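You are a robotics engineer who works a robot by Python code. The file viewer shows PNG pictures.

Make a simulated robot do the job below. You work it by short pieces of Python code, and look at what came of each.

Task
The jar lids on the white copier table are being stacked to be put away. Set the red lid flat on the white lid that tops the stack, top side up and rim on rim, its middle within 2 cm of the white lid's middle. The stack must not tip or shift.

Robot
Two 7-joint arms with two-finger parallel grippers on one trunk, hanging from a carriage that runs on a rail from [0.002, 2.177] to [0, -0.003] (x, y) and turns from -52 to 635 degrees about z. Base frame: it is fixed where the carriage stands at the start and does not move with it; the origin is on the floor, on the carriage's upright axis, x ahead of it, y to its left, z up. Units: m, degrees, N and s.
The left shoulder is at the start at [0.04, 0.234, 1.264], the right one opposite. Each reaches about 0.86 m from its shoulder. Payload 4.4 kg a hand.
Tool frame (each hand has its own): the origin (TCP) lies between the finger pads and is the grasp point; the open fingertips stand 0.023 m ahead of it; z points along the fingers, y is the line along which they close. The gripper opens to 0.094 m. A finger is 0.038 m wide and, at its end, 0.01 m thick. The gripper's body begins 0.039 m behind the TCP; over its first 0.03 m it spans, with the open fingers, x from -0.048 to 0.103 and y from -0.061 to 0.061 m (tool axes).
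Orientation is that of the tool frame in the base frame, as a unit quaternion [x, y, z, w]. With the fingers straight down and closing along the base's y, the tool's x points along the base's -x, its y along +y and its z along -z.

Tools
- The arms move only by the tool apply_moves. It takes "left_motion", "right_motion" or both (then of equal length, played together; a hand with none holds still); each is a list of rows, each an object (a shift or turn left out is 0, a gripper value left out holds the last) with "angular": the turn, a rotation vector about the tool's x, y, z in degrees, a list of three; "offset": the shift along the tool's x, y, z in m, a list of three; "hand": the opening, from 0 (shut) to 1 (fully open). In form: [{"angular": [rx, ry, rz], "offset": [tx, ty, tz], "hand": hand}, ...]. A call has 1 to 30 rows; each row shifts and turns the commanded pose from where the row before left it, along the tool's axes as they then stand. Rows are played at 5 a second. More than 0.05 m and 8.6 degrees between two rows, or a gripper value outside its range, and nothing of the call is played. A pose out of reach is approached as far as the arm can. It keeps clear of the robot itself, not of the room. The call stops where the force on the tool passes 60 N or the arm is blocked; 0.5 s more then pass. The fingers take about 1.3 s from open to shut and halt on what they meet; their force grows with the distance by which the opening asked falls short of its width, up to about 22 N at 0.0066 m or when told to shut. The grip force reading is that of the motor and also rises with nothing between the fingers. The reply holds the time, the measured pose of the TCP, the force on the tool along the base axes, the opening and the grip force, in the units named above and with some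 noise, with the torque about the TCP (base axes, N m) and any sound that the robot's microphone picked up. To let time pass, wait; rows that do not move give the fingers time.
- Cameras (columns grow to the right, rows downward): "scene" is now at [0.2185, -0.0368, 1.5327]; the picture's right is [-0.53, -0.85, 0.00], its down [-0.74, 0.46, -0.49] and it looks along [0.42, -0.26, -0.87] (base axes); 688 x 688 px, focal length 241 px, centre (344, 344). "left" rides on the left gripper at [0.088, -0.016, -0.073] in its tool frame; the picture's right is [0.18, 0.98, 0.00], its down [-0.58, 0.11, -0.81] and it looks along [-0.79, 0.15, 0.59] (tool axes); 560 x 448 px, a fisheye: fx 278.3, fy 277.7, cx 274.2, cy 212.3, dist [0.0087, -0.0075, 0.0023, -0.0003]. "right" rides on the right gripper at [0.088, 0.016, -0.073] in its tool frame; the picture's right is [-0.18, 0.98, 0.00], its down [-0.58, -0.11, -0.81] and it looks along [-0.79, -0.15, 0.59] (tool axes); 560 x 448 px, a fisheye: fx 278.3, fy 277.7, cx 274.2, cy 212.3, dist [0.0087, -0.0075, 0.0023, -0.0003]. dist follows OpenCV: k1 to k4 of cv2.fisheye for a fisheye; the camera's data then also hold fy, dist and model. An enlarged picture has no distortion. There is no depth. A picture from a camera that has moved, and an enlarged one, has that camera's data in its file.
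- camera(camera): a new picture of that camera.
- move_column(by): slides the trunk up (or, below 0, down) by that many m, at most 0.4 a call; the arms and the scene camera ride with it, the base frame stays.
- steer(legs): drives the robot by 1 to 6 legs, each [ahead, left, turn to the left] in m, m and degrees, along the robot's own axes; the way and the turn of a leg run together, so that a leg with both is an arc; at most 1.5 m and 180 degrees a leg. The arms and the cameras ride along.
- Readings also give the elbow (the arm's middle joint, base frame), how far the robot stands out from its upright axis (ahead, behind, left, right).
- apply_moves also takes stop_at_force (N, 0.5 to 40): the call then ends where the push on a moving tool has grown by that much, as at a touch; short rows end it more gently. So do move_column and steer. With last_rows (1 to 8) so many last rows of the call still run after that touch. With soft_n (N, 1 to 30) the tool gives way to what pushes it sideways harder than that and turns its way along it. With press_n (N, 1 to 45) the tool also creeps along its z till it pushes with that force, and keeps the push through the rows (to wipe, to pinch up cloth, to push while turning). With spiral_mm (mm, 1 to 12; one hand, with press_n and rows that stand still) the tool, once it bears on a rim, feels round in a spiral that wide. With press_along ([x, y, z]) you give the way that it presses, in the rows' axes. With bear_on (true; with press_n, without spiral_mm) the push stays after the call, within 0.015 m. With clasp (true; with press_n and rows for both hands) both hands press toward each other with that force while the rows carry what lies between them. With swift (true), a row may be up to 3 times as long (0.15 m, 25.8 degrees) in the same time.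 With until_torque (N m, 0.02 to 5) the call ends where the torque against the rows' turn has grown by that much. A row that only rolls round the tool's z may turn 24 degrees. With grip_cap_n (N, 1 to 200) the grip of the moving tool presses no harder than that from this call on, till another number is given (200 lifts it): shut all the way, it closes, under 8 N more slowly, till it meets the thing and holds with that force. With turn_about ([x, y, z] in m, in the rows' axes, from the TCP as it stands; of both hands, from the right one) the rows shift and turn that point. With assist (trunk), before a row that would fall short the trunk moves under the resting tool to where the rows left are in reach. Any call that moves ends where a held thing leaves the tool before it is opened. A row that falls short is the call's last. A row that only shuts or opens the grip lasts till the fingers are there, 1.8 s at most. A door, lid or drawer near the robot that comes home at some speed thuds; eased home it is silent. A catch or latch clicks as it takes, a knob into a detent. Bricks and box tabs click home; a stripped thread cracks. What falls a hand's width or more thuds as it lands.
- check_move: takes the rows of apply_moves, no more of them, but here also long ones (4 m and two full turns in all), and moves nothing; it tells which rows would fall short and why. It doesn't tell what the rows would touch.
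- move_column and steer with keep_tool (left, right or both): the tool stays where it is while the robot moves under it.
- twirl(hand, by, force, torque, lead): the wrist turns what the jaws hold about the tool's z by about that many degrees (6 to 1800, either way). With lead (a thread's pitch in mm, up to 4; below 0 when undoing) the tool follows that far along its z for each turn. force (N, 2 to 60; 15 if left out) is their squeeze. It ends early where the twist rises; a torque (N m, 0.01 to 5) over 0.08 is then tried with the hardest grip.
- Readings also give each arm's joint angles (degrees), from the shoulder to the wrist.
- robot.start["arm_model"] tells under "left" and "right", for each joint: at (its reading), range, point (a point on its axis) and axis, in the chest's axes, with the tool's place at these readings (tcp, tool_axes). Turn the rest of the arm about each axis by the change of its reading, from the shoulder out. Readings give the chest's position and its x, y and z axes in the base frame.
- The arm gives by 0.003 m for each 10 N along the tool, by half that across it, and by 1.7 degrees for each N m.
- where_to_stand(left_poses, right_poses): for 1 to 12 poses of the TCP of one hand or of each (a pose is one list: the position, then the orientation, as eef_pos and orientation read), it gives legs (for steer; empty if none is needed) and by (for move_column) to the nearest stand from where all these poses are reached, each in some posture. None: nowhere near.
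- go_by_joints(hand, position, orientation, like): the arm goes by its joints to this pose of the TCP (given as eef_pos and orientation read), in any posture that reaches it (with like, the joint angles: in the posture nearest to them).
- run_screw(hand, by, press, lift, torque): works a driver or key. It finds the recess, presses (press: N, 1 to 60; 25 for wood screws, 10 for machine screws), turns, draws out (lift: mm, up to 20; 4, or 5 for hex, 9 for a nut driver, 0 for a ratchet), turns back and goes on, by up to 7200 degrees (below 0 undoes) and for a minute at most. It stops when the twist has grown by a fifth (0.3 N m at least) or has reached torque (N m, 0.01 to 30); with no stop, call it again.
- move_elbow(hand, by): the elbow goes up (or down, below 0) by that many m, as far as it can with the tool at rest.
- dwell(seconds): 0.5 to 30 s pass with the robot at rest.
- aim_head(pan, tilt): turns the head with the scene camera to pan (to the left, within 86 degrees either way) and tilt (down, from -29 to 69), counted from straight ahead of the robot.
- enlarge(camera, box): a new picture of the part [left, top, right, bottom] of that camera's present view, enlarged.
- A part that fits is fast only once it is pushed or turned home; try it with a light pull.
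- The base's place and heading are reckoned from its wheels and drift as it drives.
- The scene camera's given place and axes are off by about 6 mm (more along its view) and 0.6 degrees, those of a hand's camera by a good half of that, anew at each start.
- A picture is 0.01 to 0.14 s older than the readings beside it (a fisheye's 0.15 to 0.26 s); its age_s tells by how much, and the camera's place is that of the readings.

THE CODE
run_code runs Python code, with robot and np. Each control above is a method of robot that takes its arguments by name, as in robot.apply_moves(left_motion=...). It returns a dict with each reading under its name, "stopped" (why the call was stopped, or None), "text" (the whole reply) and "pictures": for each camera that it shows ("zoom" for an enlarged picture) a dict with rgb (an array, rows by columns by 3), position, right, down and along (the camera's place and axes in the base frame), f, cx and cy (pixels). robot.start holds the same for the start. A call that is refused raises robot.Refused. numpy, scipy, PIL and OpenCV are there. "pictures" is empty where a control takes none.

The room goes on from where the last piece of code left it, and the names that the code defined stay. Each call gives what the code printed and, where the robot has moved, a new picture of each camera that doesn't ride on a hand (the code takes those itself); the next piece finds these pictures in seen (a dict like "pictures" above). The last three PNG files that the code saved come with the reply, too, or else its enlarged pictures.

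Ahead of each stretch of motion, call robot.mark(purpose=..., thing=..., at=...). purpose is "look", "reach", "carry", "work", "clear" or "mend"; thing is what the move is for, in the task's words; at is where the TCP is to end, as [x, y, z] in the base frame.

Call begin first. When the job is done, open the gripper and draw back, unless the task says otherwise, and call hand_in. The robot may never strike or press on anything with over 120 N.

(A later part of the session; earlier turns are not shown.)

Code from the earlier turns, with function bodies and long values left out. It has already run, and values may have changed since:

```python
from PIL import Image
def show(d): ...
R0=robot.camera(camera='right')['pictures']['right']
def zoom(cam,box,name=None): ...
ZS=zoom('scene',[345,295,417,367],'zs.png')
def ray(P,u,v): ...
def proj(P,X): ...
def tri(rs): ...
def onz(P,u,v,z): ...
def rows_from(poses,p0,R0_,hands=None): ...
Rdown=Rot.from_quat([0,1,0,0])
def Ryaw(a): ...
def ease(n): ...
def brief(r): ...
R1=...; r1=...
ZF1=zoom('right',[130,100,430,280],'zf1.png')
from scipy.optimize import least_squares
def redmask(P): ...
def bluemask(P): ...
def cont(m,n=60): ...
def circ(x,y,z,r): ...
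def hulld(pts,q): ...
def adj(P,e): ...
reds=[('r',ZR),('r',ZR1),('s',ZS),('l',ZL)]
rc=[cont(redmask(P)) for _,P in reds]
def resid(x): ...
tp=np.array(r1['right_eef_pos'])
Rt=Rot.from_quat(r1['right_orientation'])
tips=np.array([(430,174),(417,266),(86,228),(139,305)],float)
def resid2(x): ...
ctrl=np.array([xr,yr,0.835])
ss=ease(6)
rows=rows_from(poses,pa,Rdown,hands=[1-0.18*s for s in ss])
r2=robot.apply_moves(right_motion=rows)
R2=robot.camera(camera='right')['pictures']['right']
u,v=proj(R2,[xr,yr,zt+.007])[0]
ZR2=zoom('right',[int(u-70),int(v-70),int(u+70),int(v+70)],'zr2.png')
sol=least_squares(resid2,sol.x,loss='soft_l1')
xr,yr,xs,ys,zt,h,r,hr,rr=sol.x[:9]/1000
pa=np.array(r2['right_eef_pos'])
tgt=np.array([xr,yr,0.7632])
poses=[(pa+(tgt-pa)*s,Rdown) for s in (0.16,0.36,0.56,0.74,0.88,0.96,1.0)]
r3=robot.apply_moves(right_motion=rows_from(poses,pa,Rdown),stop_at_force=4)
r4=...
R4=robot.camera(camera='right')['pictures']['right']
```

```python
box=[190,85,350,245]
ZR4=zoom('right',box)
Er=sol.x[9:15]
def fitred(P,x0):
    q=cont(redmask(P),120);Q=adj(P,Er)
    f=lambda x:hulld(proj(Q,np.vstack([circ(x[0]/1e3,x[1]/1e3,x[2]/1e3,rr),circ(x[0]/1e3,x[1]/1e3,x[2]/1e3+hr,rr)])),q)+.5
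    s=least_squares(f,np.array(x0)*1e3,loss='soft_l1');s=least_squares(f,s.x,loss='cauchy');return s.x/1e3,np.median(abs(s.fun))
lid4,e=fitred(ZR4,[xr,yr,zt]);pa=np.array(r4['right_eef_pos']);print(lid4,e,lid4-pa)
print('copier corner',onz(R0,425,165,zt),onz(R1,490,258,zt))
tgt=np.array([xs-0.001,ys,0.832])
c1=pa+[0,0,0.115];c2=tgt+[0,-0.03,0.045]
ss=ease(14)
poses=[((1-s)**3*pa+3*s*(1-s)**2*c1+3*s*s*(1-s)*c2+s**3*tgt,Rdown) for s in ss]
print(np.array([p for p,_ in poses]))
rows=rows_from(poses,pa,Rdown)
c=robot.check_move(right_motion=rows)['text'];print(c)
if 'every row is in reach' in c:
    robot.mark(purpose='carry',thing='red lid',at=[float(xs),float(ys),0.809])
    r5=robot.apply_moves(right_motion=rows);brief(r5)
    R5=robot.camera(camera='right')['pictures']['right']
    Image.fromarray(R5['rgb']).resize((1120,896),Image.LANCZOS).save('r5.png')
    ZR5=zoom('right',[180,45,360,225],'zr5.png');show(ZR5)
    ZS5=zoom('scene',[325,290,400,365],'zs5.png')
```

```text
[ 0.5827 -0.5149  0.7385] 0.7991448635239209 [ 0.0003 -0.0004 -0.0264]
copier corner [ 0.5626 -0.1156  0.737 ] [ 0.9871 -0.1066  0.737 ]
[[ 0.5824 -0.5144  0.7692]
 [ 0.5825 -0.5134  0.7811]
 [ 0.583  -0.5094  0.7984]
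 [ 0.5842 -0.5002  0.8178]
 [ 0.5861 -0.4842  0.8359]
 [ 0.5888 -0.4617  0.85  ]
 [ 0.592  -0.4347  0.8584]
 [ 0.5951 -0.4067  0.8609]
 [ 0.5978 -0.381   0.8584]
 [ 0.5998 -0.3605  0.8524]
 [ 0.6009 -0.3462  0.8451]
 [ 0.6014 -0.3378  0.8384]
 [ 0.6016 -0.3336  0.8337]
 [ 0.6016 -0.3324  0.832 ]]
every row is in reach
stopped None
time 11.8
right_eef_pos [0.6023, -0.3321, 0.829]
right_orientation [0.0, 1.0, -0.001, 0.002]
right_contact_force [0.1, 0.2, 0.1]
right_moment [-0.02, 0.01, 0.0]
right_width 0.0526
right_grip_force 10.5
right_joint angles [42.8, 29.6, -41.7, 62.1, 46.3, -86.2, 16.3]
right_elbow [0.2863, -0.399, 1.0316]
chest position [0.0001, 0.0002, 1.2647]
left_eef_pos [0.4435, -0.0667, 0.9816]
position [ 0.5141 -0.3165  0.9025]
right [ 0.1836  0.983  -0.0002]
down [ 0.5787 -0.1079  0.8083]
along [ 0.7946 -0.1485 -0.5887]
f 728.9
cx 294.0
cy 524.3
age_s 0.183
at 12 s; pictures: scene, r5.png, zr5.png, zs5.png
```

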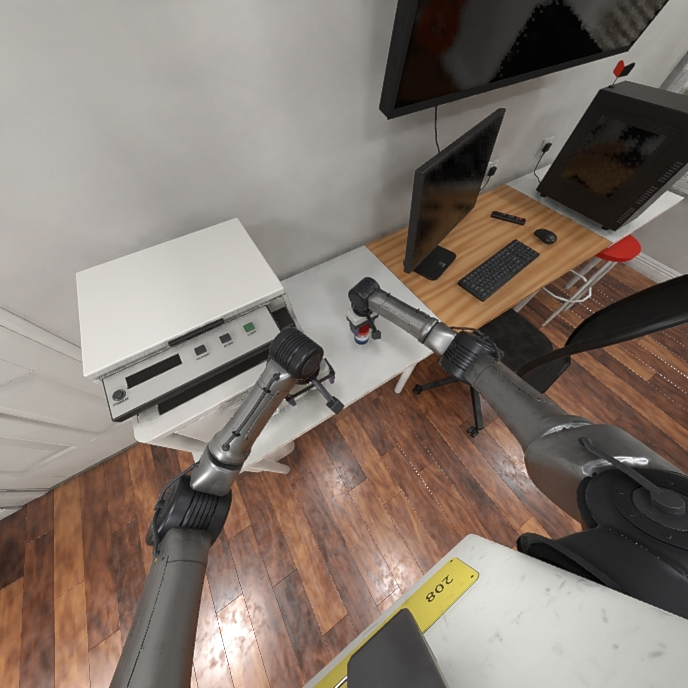

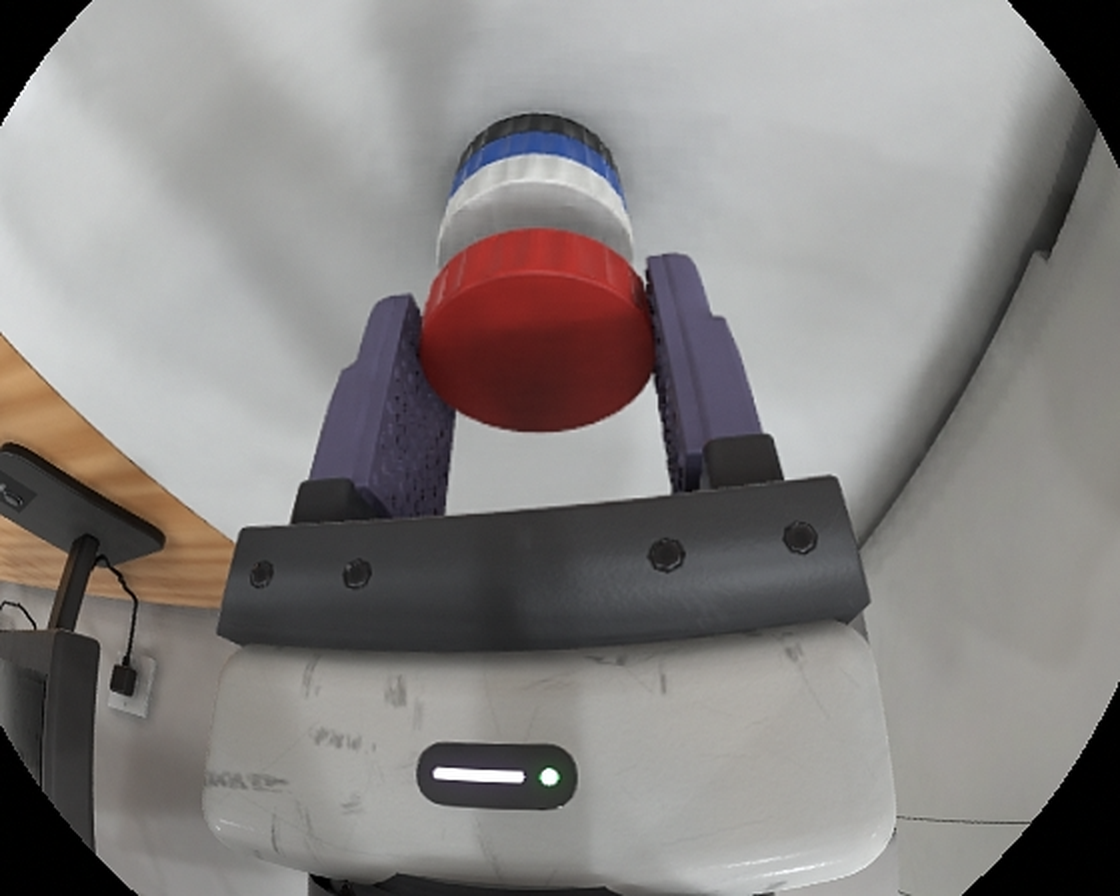

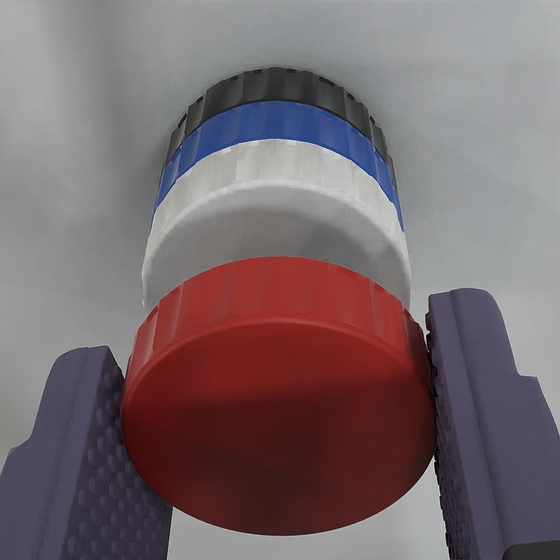

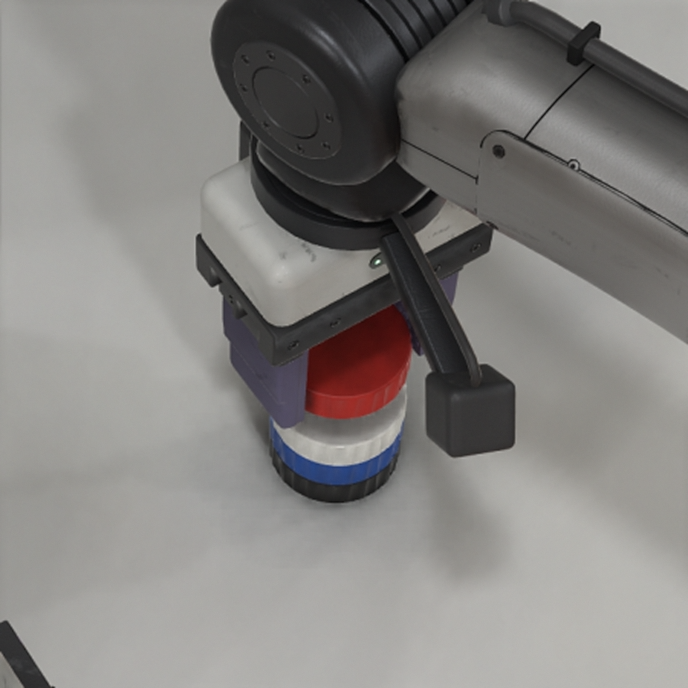

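```python
def fitblue(P,x0,E=None,fixz=None):
    q=cont(bluemask(P),150);Q=adj(P,Er if E is None else E)
    def f(x):
        a,b,c=x/1e3
        if fixz: c=fixz
        d2=hulld(proj(Q,circ(a,b,c+2*h,r)),q)-.5; d3=hulld(proj(Q,np.vstack([circ(a,b,c+h,r),circ(a,b,c+2*h,r)])),q)+.5
        return np.where(abs(d3)<abs(d2),d3,d2)
    s=least_squares(f,np.array(x0)*1e3,loss='soft_l1');return s.x/1e3,np.median(abs(s.fun))
pa=np.array(r5['right_eef_pos'])
lid5,e=fitred(ZR5,pa+[0,0,-.0264]);print('red',lid5,e,lid5-pa)
print('stack',fitblue(ZR5,[xs,ys,zt]),fitblue(ZR5,[xs,ys,.7385],fixz=.7385))
ZL5=zoom('left',[25,85,125,185],'zl5.png')
```

```text
red [ 0.6016 -0.3349  0.8041] 0.5695476894556251 [-0.0007 -0.0028 -0.0249]
stack (array([ 0.6012, -0.3357,  0.7377]), np.float64(0.48574640576183725)) (array([ 0.6009, -0.3356,  0.7385]), np.float64(0.4552692597470127))
at 12 s; pictures: zl5.png
```

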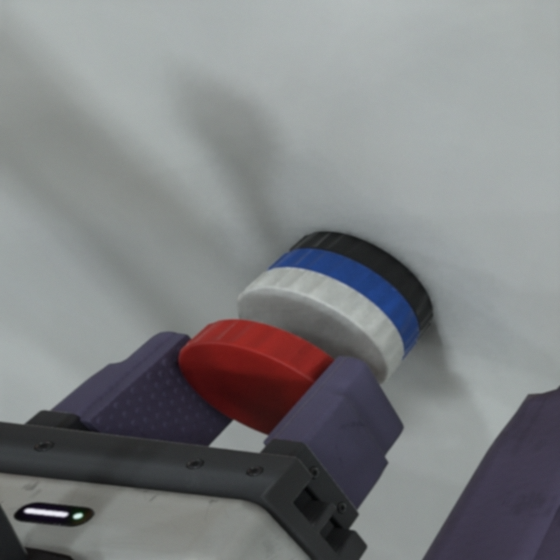

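```python
steps=[.003,.004,.004,.003,.002,.0015]+[.0008]*9
rows=[{'offset':[0.00015 if i<3 else 0,-0.00025 if i<3 else 0,d]} for i,d in enumerate(steps)]
robot.mark(purpose='carry',thing='red lid',at=[0.602,-0.333,0.809])
r6=robot.apply_moves(right_motion=rows,stop_at_force=2.0);brief(r6);print(r6['text'])
ZR6=zoom('right',[180,55,360,235],'zr6.png')
ZS6=zoom('scene',[325,290,400,365],'zs6.png')
ZL6=zoom('left',[25,85,125,185],'zl6.png')
pa=np.array(r6['right_eef_pos'])
print('red',fitred(ZR6,pa+[0,0,-.0264]),'stack',fitblue(ZR6,[xs,ys,zt]))
```

```text
stopped stopped in row 14 (right hand): the force on the tool changed by as much as was asked; the commanded pose now lies on the row's line, as far along as the tool got
time 15.2
right_eef_pos [0.6027, -0.3333, 0.8082]
right_orientation [0.0, 1.0, -0.001, 0.002]
right_contact_force [-0.5, -0.1, 0.9]
right_moment [0.01, -0.01, -0.02]
right_width 0.0526
right_grip_force 10.5
right_joint angles [42.2, 28.4, -42.0, 58.8, 45.6, -83.4, 14.9]
right_elbow [0.2854, -0.3926, 1.0271]
chest position [0.0001, 0.0001, 1.2647]
left_eef_pos [0.4436, -0.0667, 0.9816]
time: 15.2
left_eef_pos: [0.4436, -0.0667, 0.9816]
left_orientation: [0.0, 1.0, 0.0, 0.0]
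left_contact_force: [0.4, -0.2, 0.5]
left_moment: [0.0, -0.04, 0.01]
left_width: 0.0939
left_grip_force: 0.1
left_joint angles: [48.0, 1.4, -59.8, 95.7, 45.9, -115.1, 72.2]
left_elbow: [0.328, 0.214, 1.0281]
right_eef_pos: [0.6027, -0.3333, 0.8082]
right_orientation: [0.0, 1.0, -0.001, 0.002]
right_contact_force: [-0.5, -0.1, 0.9]
right_moment: [0.01, -0.01, -0.02]
right_width: 0.0526
right_grip_force: 10.5
right_joint angles: [42.2, 28.4, -42.0, 58.8, 45.6, -83.4, 14.9]
right_elbow: [0.2854, -0.3926, 1.0271]
right joints allow a turn about the tool's z of: [200.0, -190.0]
trunk travel left (down, up): [-0.481, 0.289]
robot x, y, heading: [0.0042, -0.0007, 0.0]
stands out: [0.65, 0.094, 0.305, 0.474]
chest position: [0.0001, 0.0001, 1.2647]
chest axes: [[1.0, 0.0, 0.0], [0.0, 1.0, 0.0], [0.0, 0.0, 1.0]]
head pan, tilt: [-32.2, 60.4]
stopped in row 14 (right hand): the force on the tool changed by as much as was asked; the commanded pose now lies on the row's line, as far along as the tool got
red (array([ 0.5999, -0.3336,  0.7814]), np.float64(0.5454123452445145)) stack (array([ 0.6001, -0.3338,  0.7381]), np.float64(0.39290842781051794))
at 15 s; pictures: scene, zr6.png, zs6.png, zl6.png
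```

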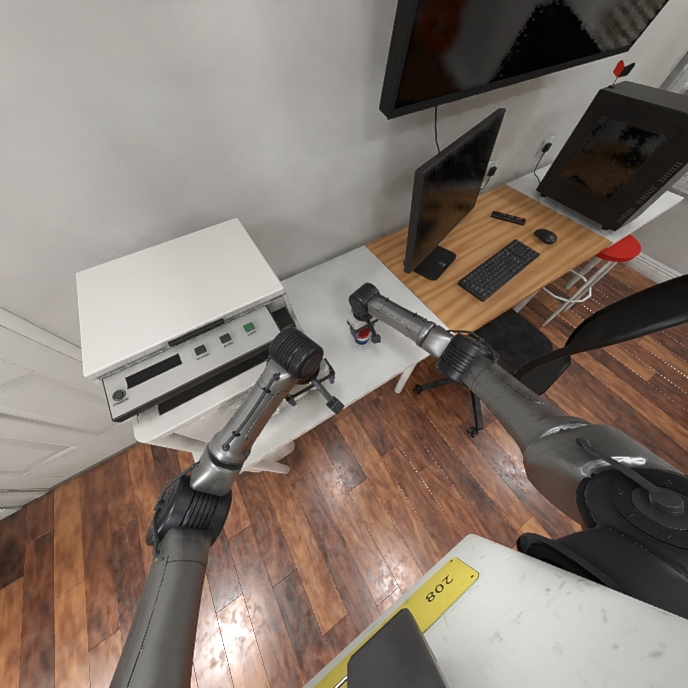

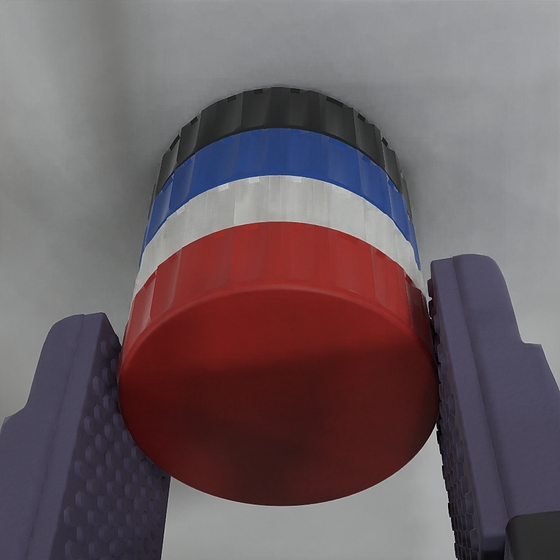

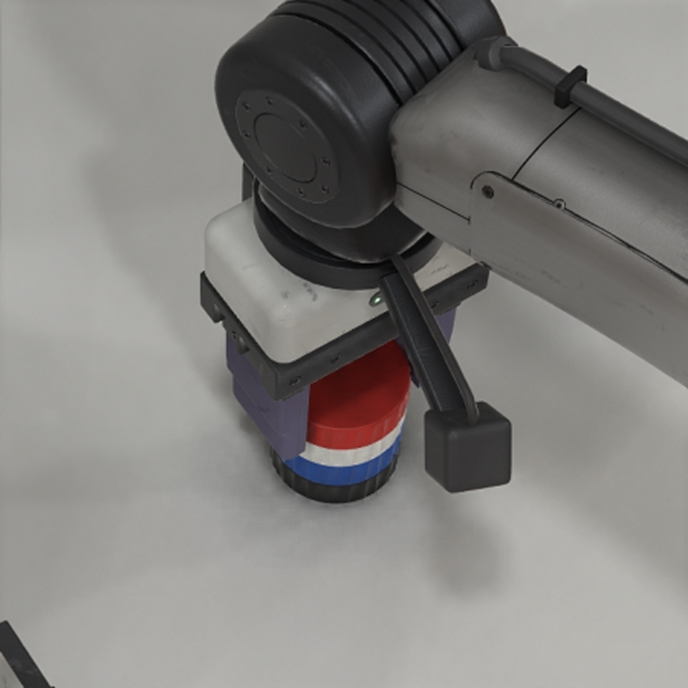

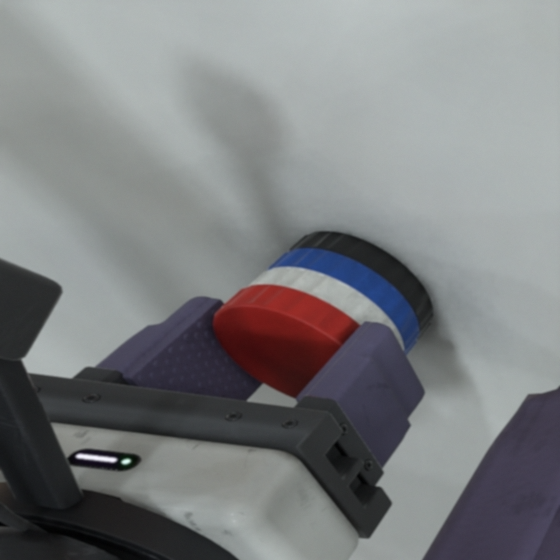

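```python
tgt=np.array([0.53,-0.37,0.95])
robot.mark(purpose='clear',thing='red lid',at=tgt.tolist())
r7=robot.apply_moves(right_motion=[{'hand':0.82}]);print(r7['right_width'],r7['right_contact_force'],r7['stopped'])
if r7['right_width']>0.068:
    ctrl=pa+[0,0,0.12];ss=ease(9)
    poses=[((1-s)**2*pa+2*s*(1-s)*ctrl+s*s*tgt,Rdown) for s in ss]
    r8=robot.apply_moves(right_motion=rows_from(poses,pa,Rdown,hands=[1.0]*9));brief(r8)
R8=robot.camera(camera='right')['pictures']['right']
u,v=proj(R8,[.601,-.334,.768])[0];ZR8=zoom('right',[int(u-60),max(0,int(v-60)),int(u+60),int(v+60)],'zr8.png')
ZS8=zoom('scene',[345,295,417,367],'zs8.png')
ZL8=zoom('left',[25,85,125,185],'zl8.png')
print('red',fitred(ZR8,[.601,-.334,.782]),'stack',fitblue(ZR8,[xs,ys,zt]))
print('stack before/after (scene)',fitblue(ZS,[xs,ys,zt],sol.x[15:21],zt),fitblue(ZS8,[xs,ys,zt],sol.x[15:21],zt))
```

```text
0.0773 [1.8, -1.0, 0.0] None
stopped None
time 18.0
right_eef_pos [0.5291, -0.3698, 0.9502]
right_orientation [0.0, 1.0, -0.001, 0.003]
right_contact_force [-0.9, 0.7, 1.1]
right_moment [0.02, 0.02, -0.01]
right_width 0.094
right_grip_force 0.1
right_joint angles [36.9, 44.7, -33.2, 92.9, 54.9, -102.6, 25.7]
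right_elbow [0.2295, -0.4862, 1.0578]
chest position [-0.0, 0.0001, 1.2647]
left_eef_pos [0.4435, -0.0668, 0.9815]
red (array([ 0.5995, -0.3343,  0.7816]), np.float64(0.24681321941372403)) stack (array([ 0.5995, -0.3349,  0.7387]), np.float64(0.33414646402455617))
stack before/after (scene) (array([ 0.6026, -0.3324,  0.737 ]), np.float64(0.34004414260513727)) (array([ 0.6028, -0.3324,  0.737 ]), np.float64(0.2914369339131895))
at 18 s; pictures: scene, zr8.png, zs8.png, zl8.png
```

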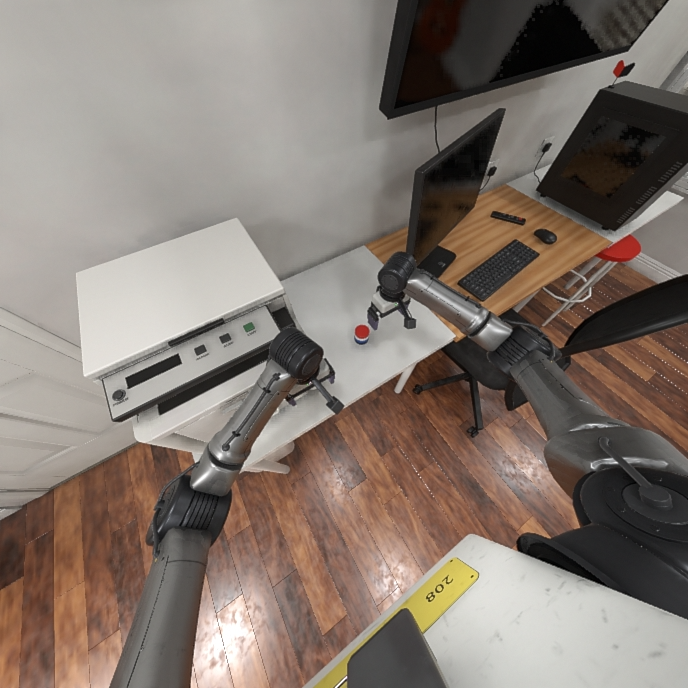

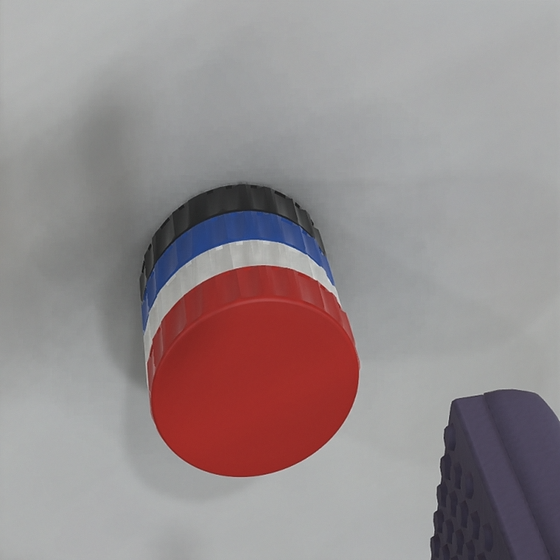

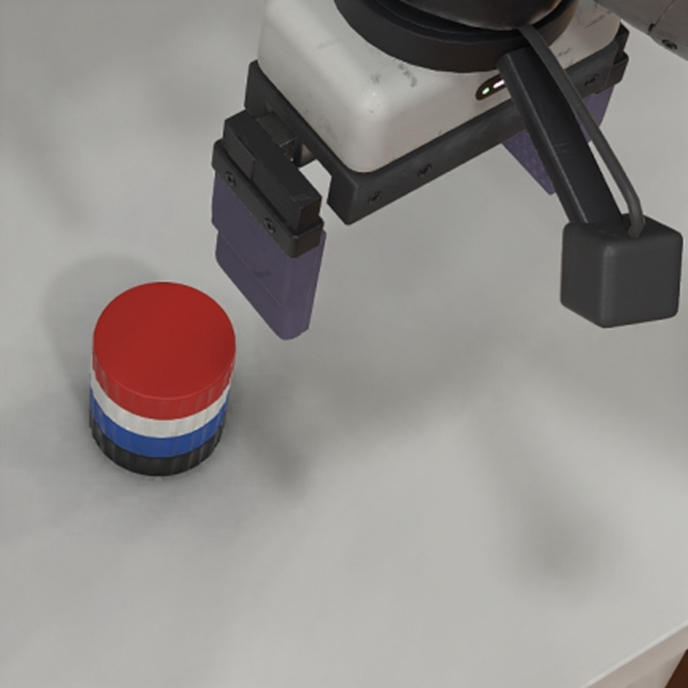

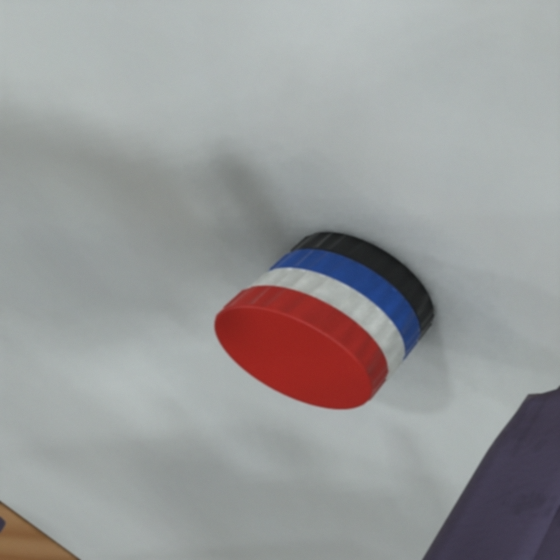

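Request:
hand_in()

```text
Handed in.
```

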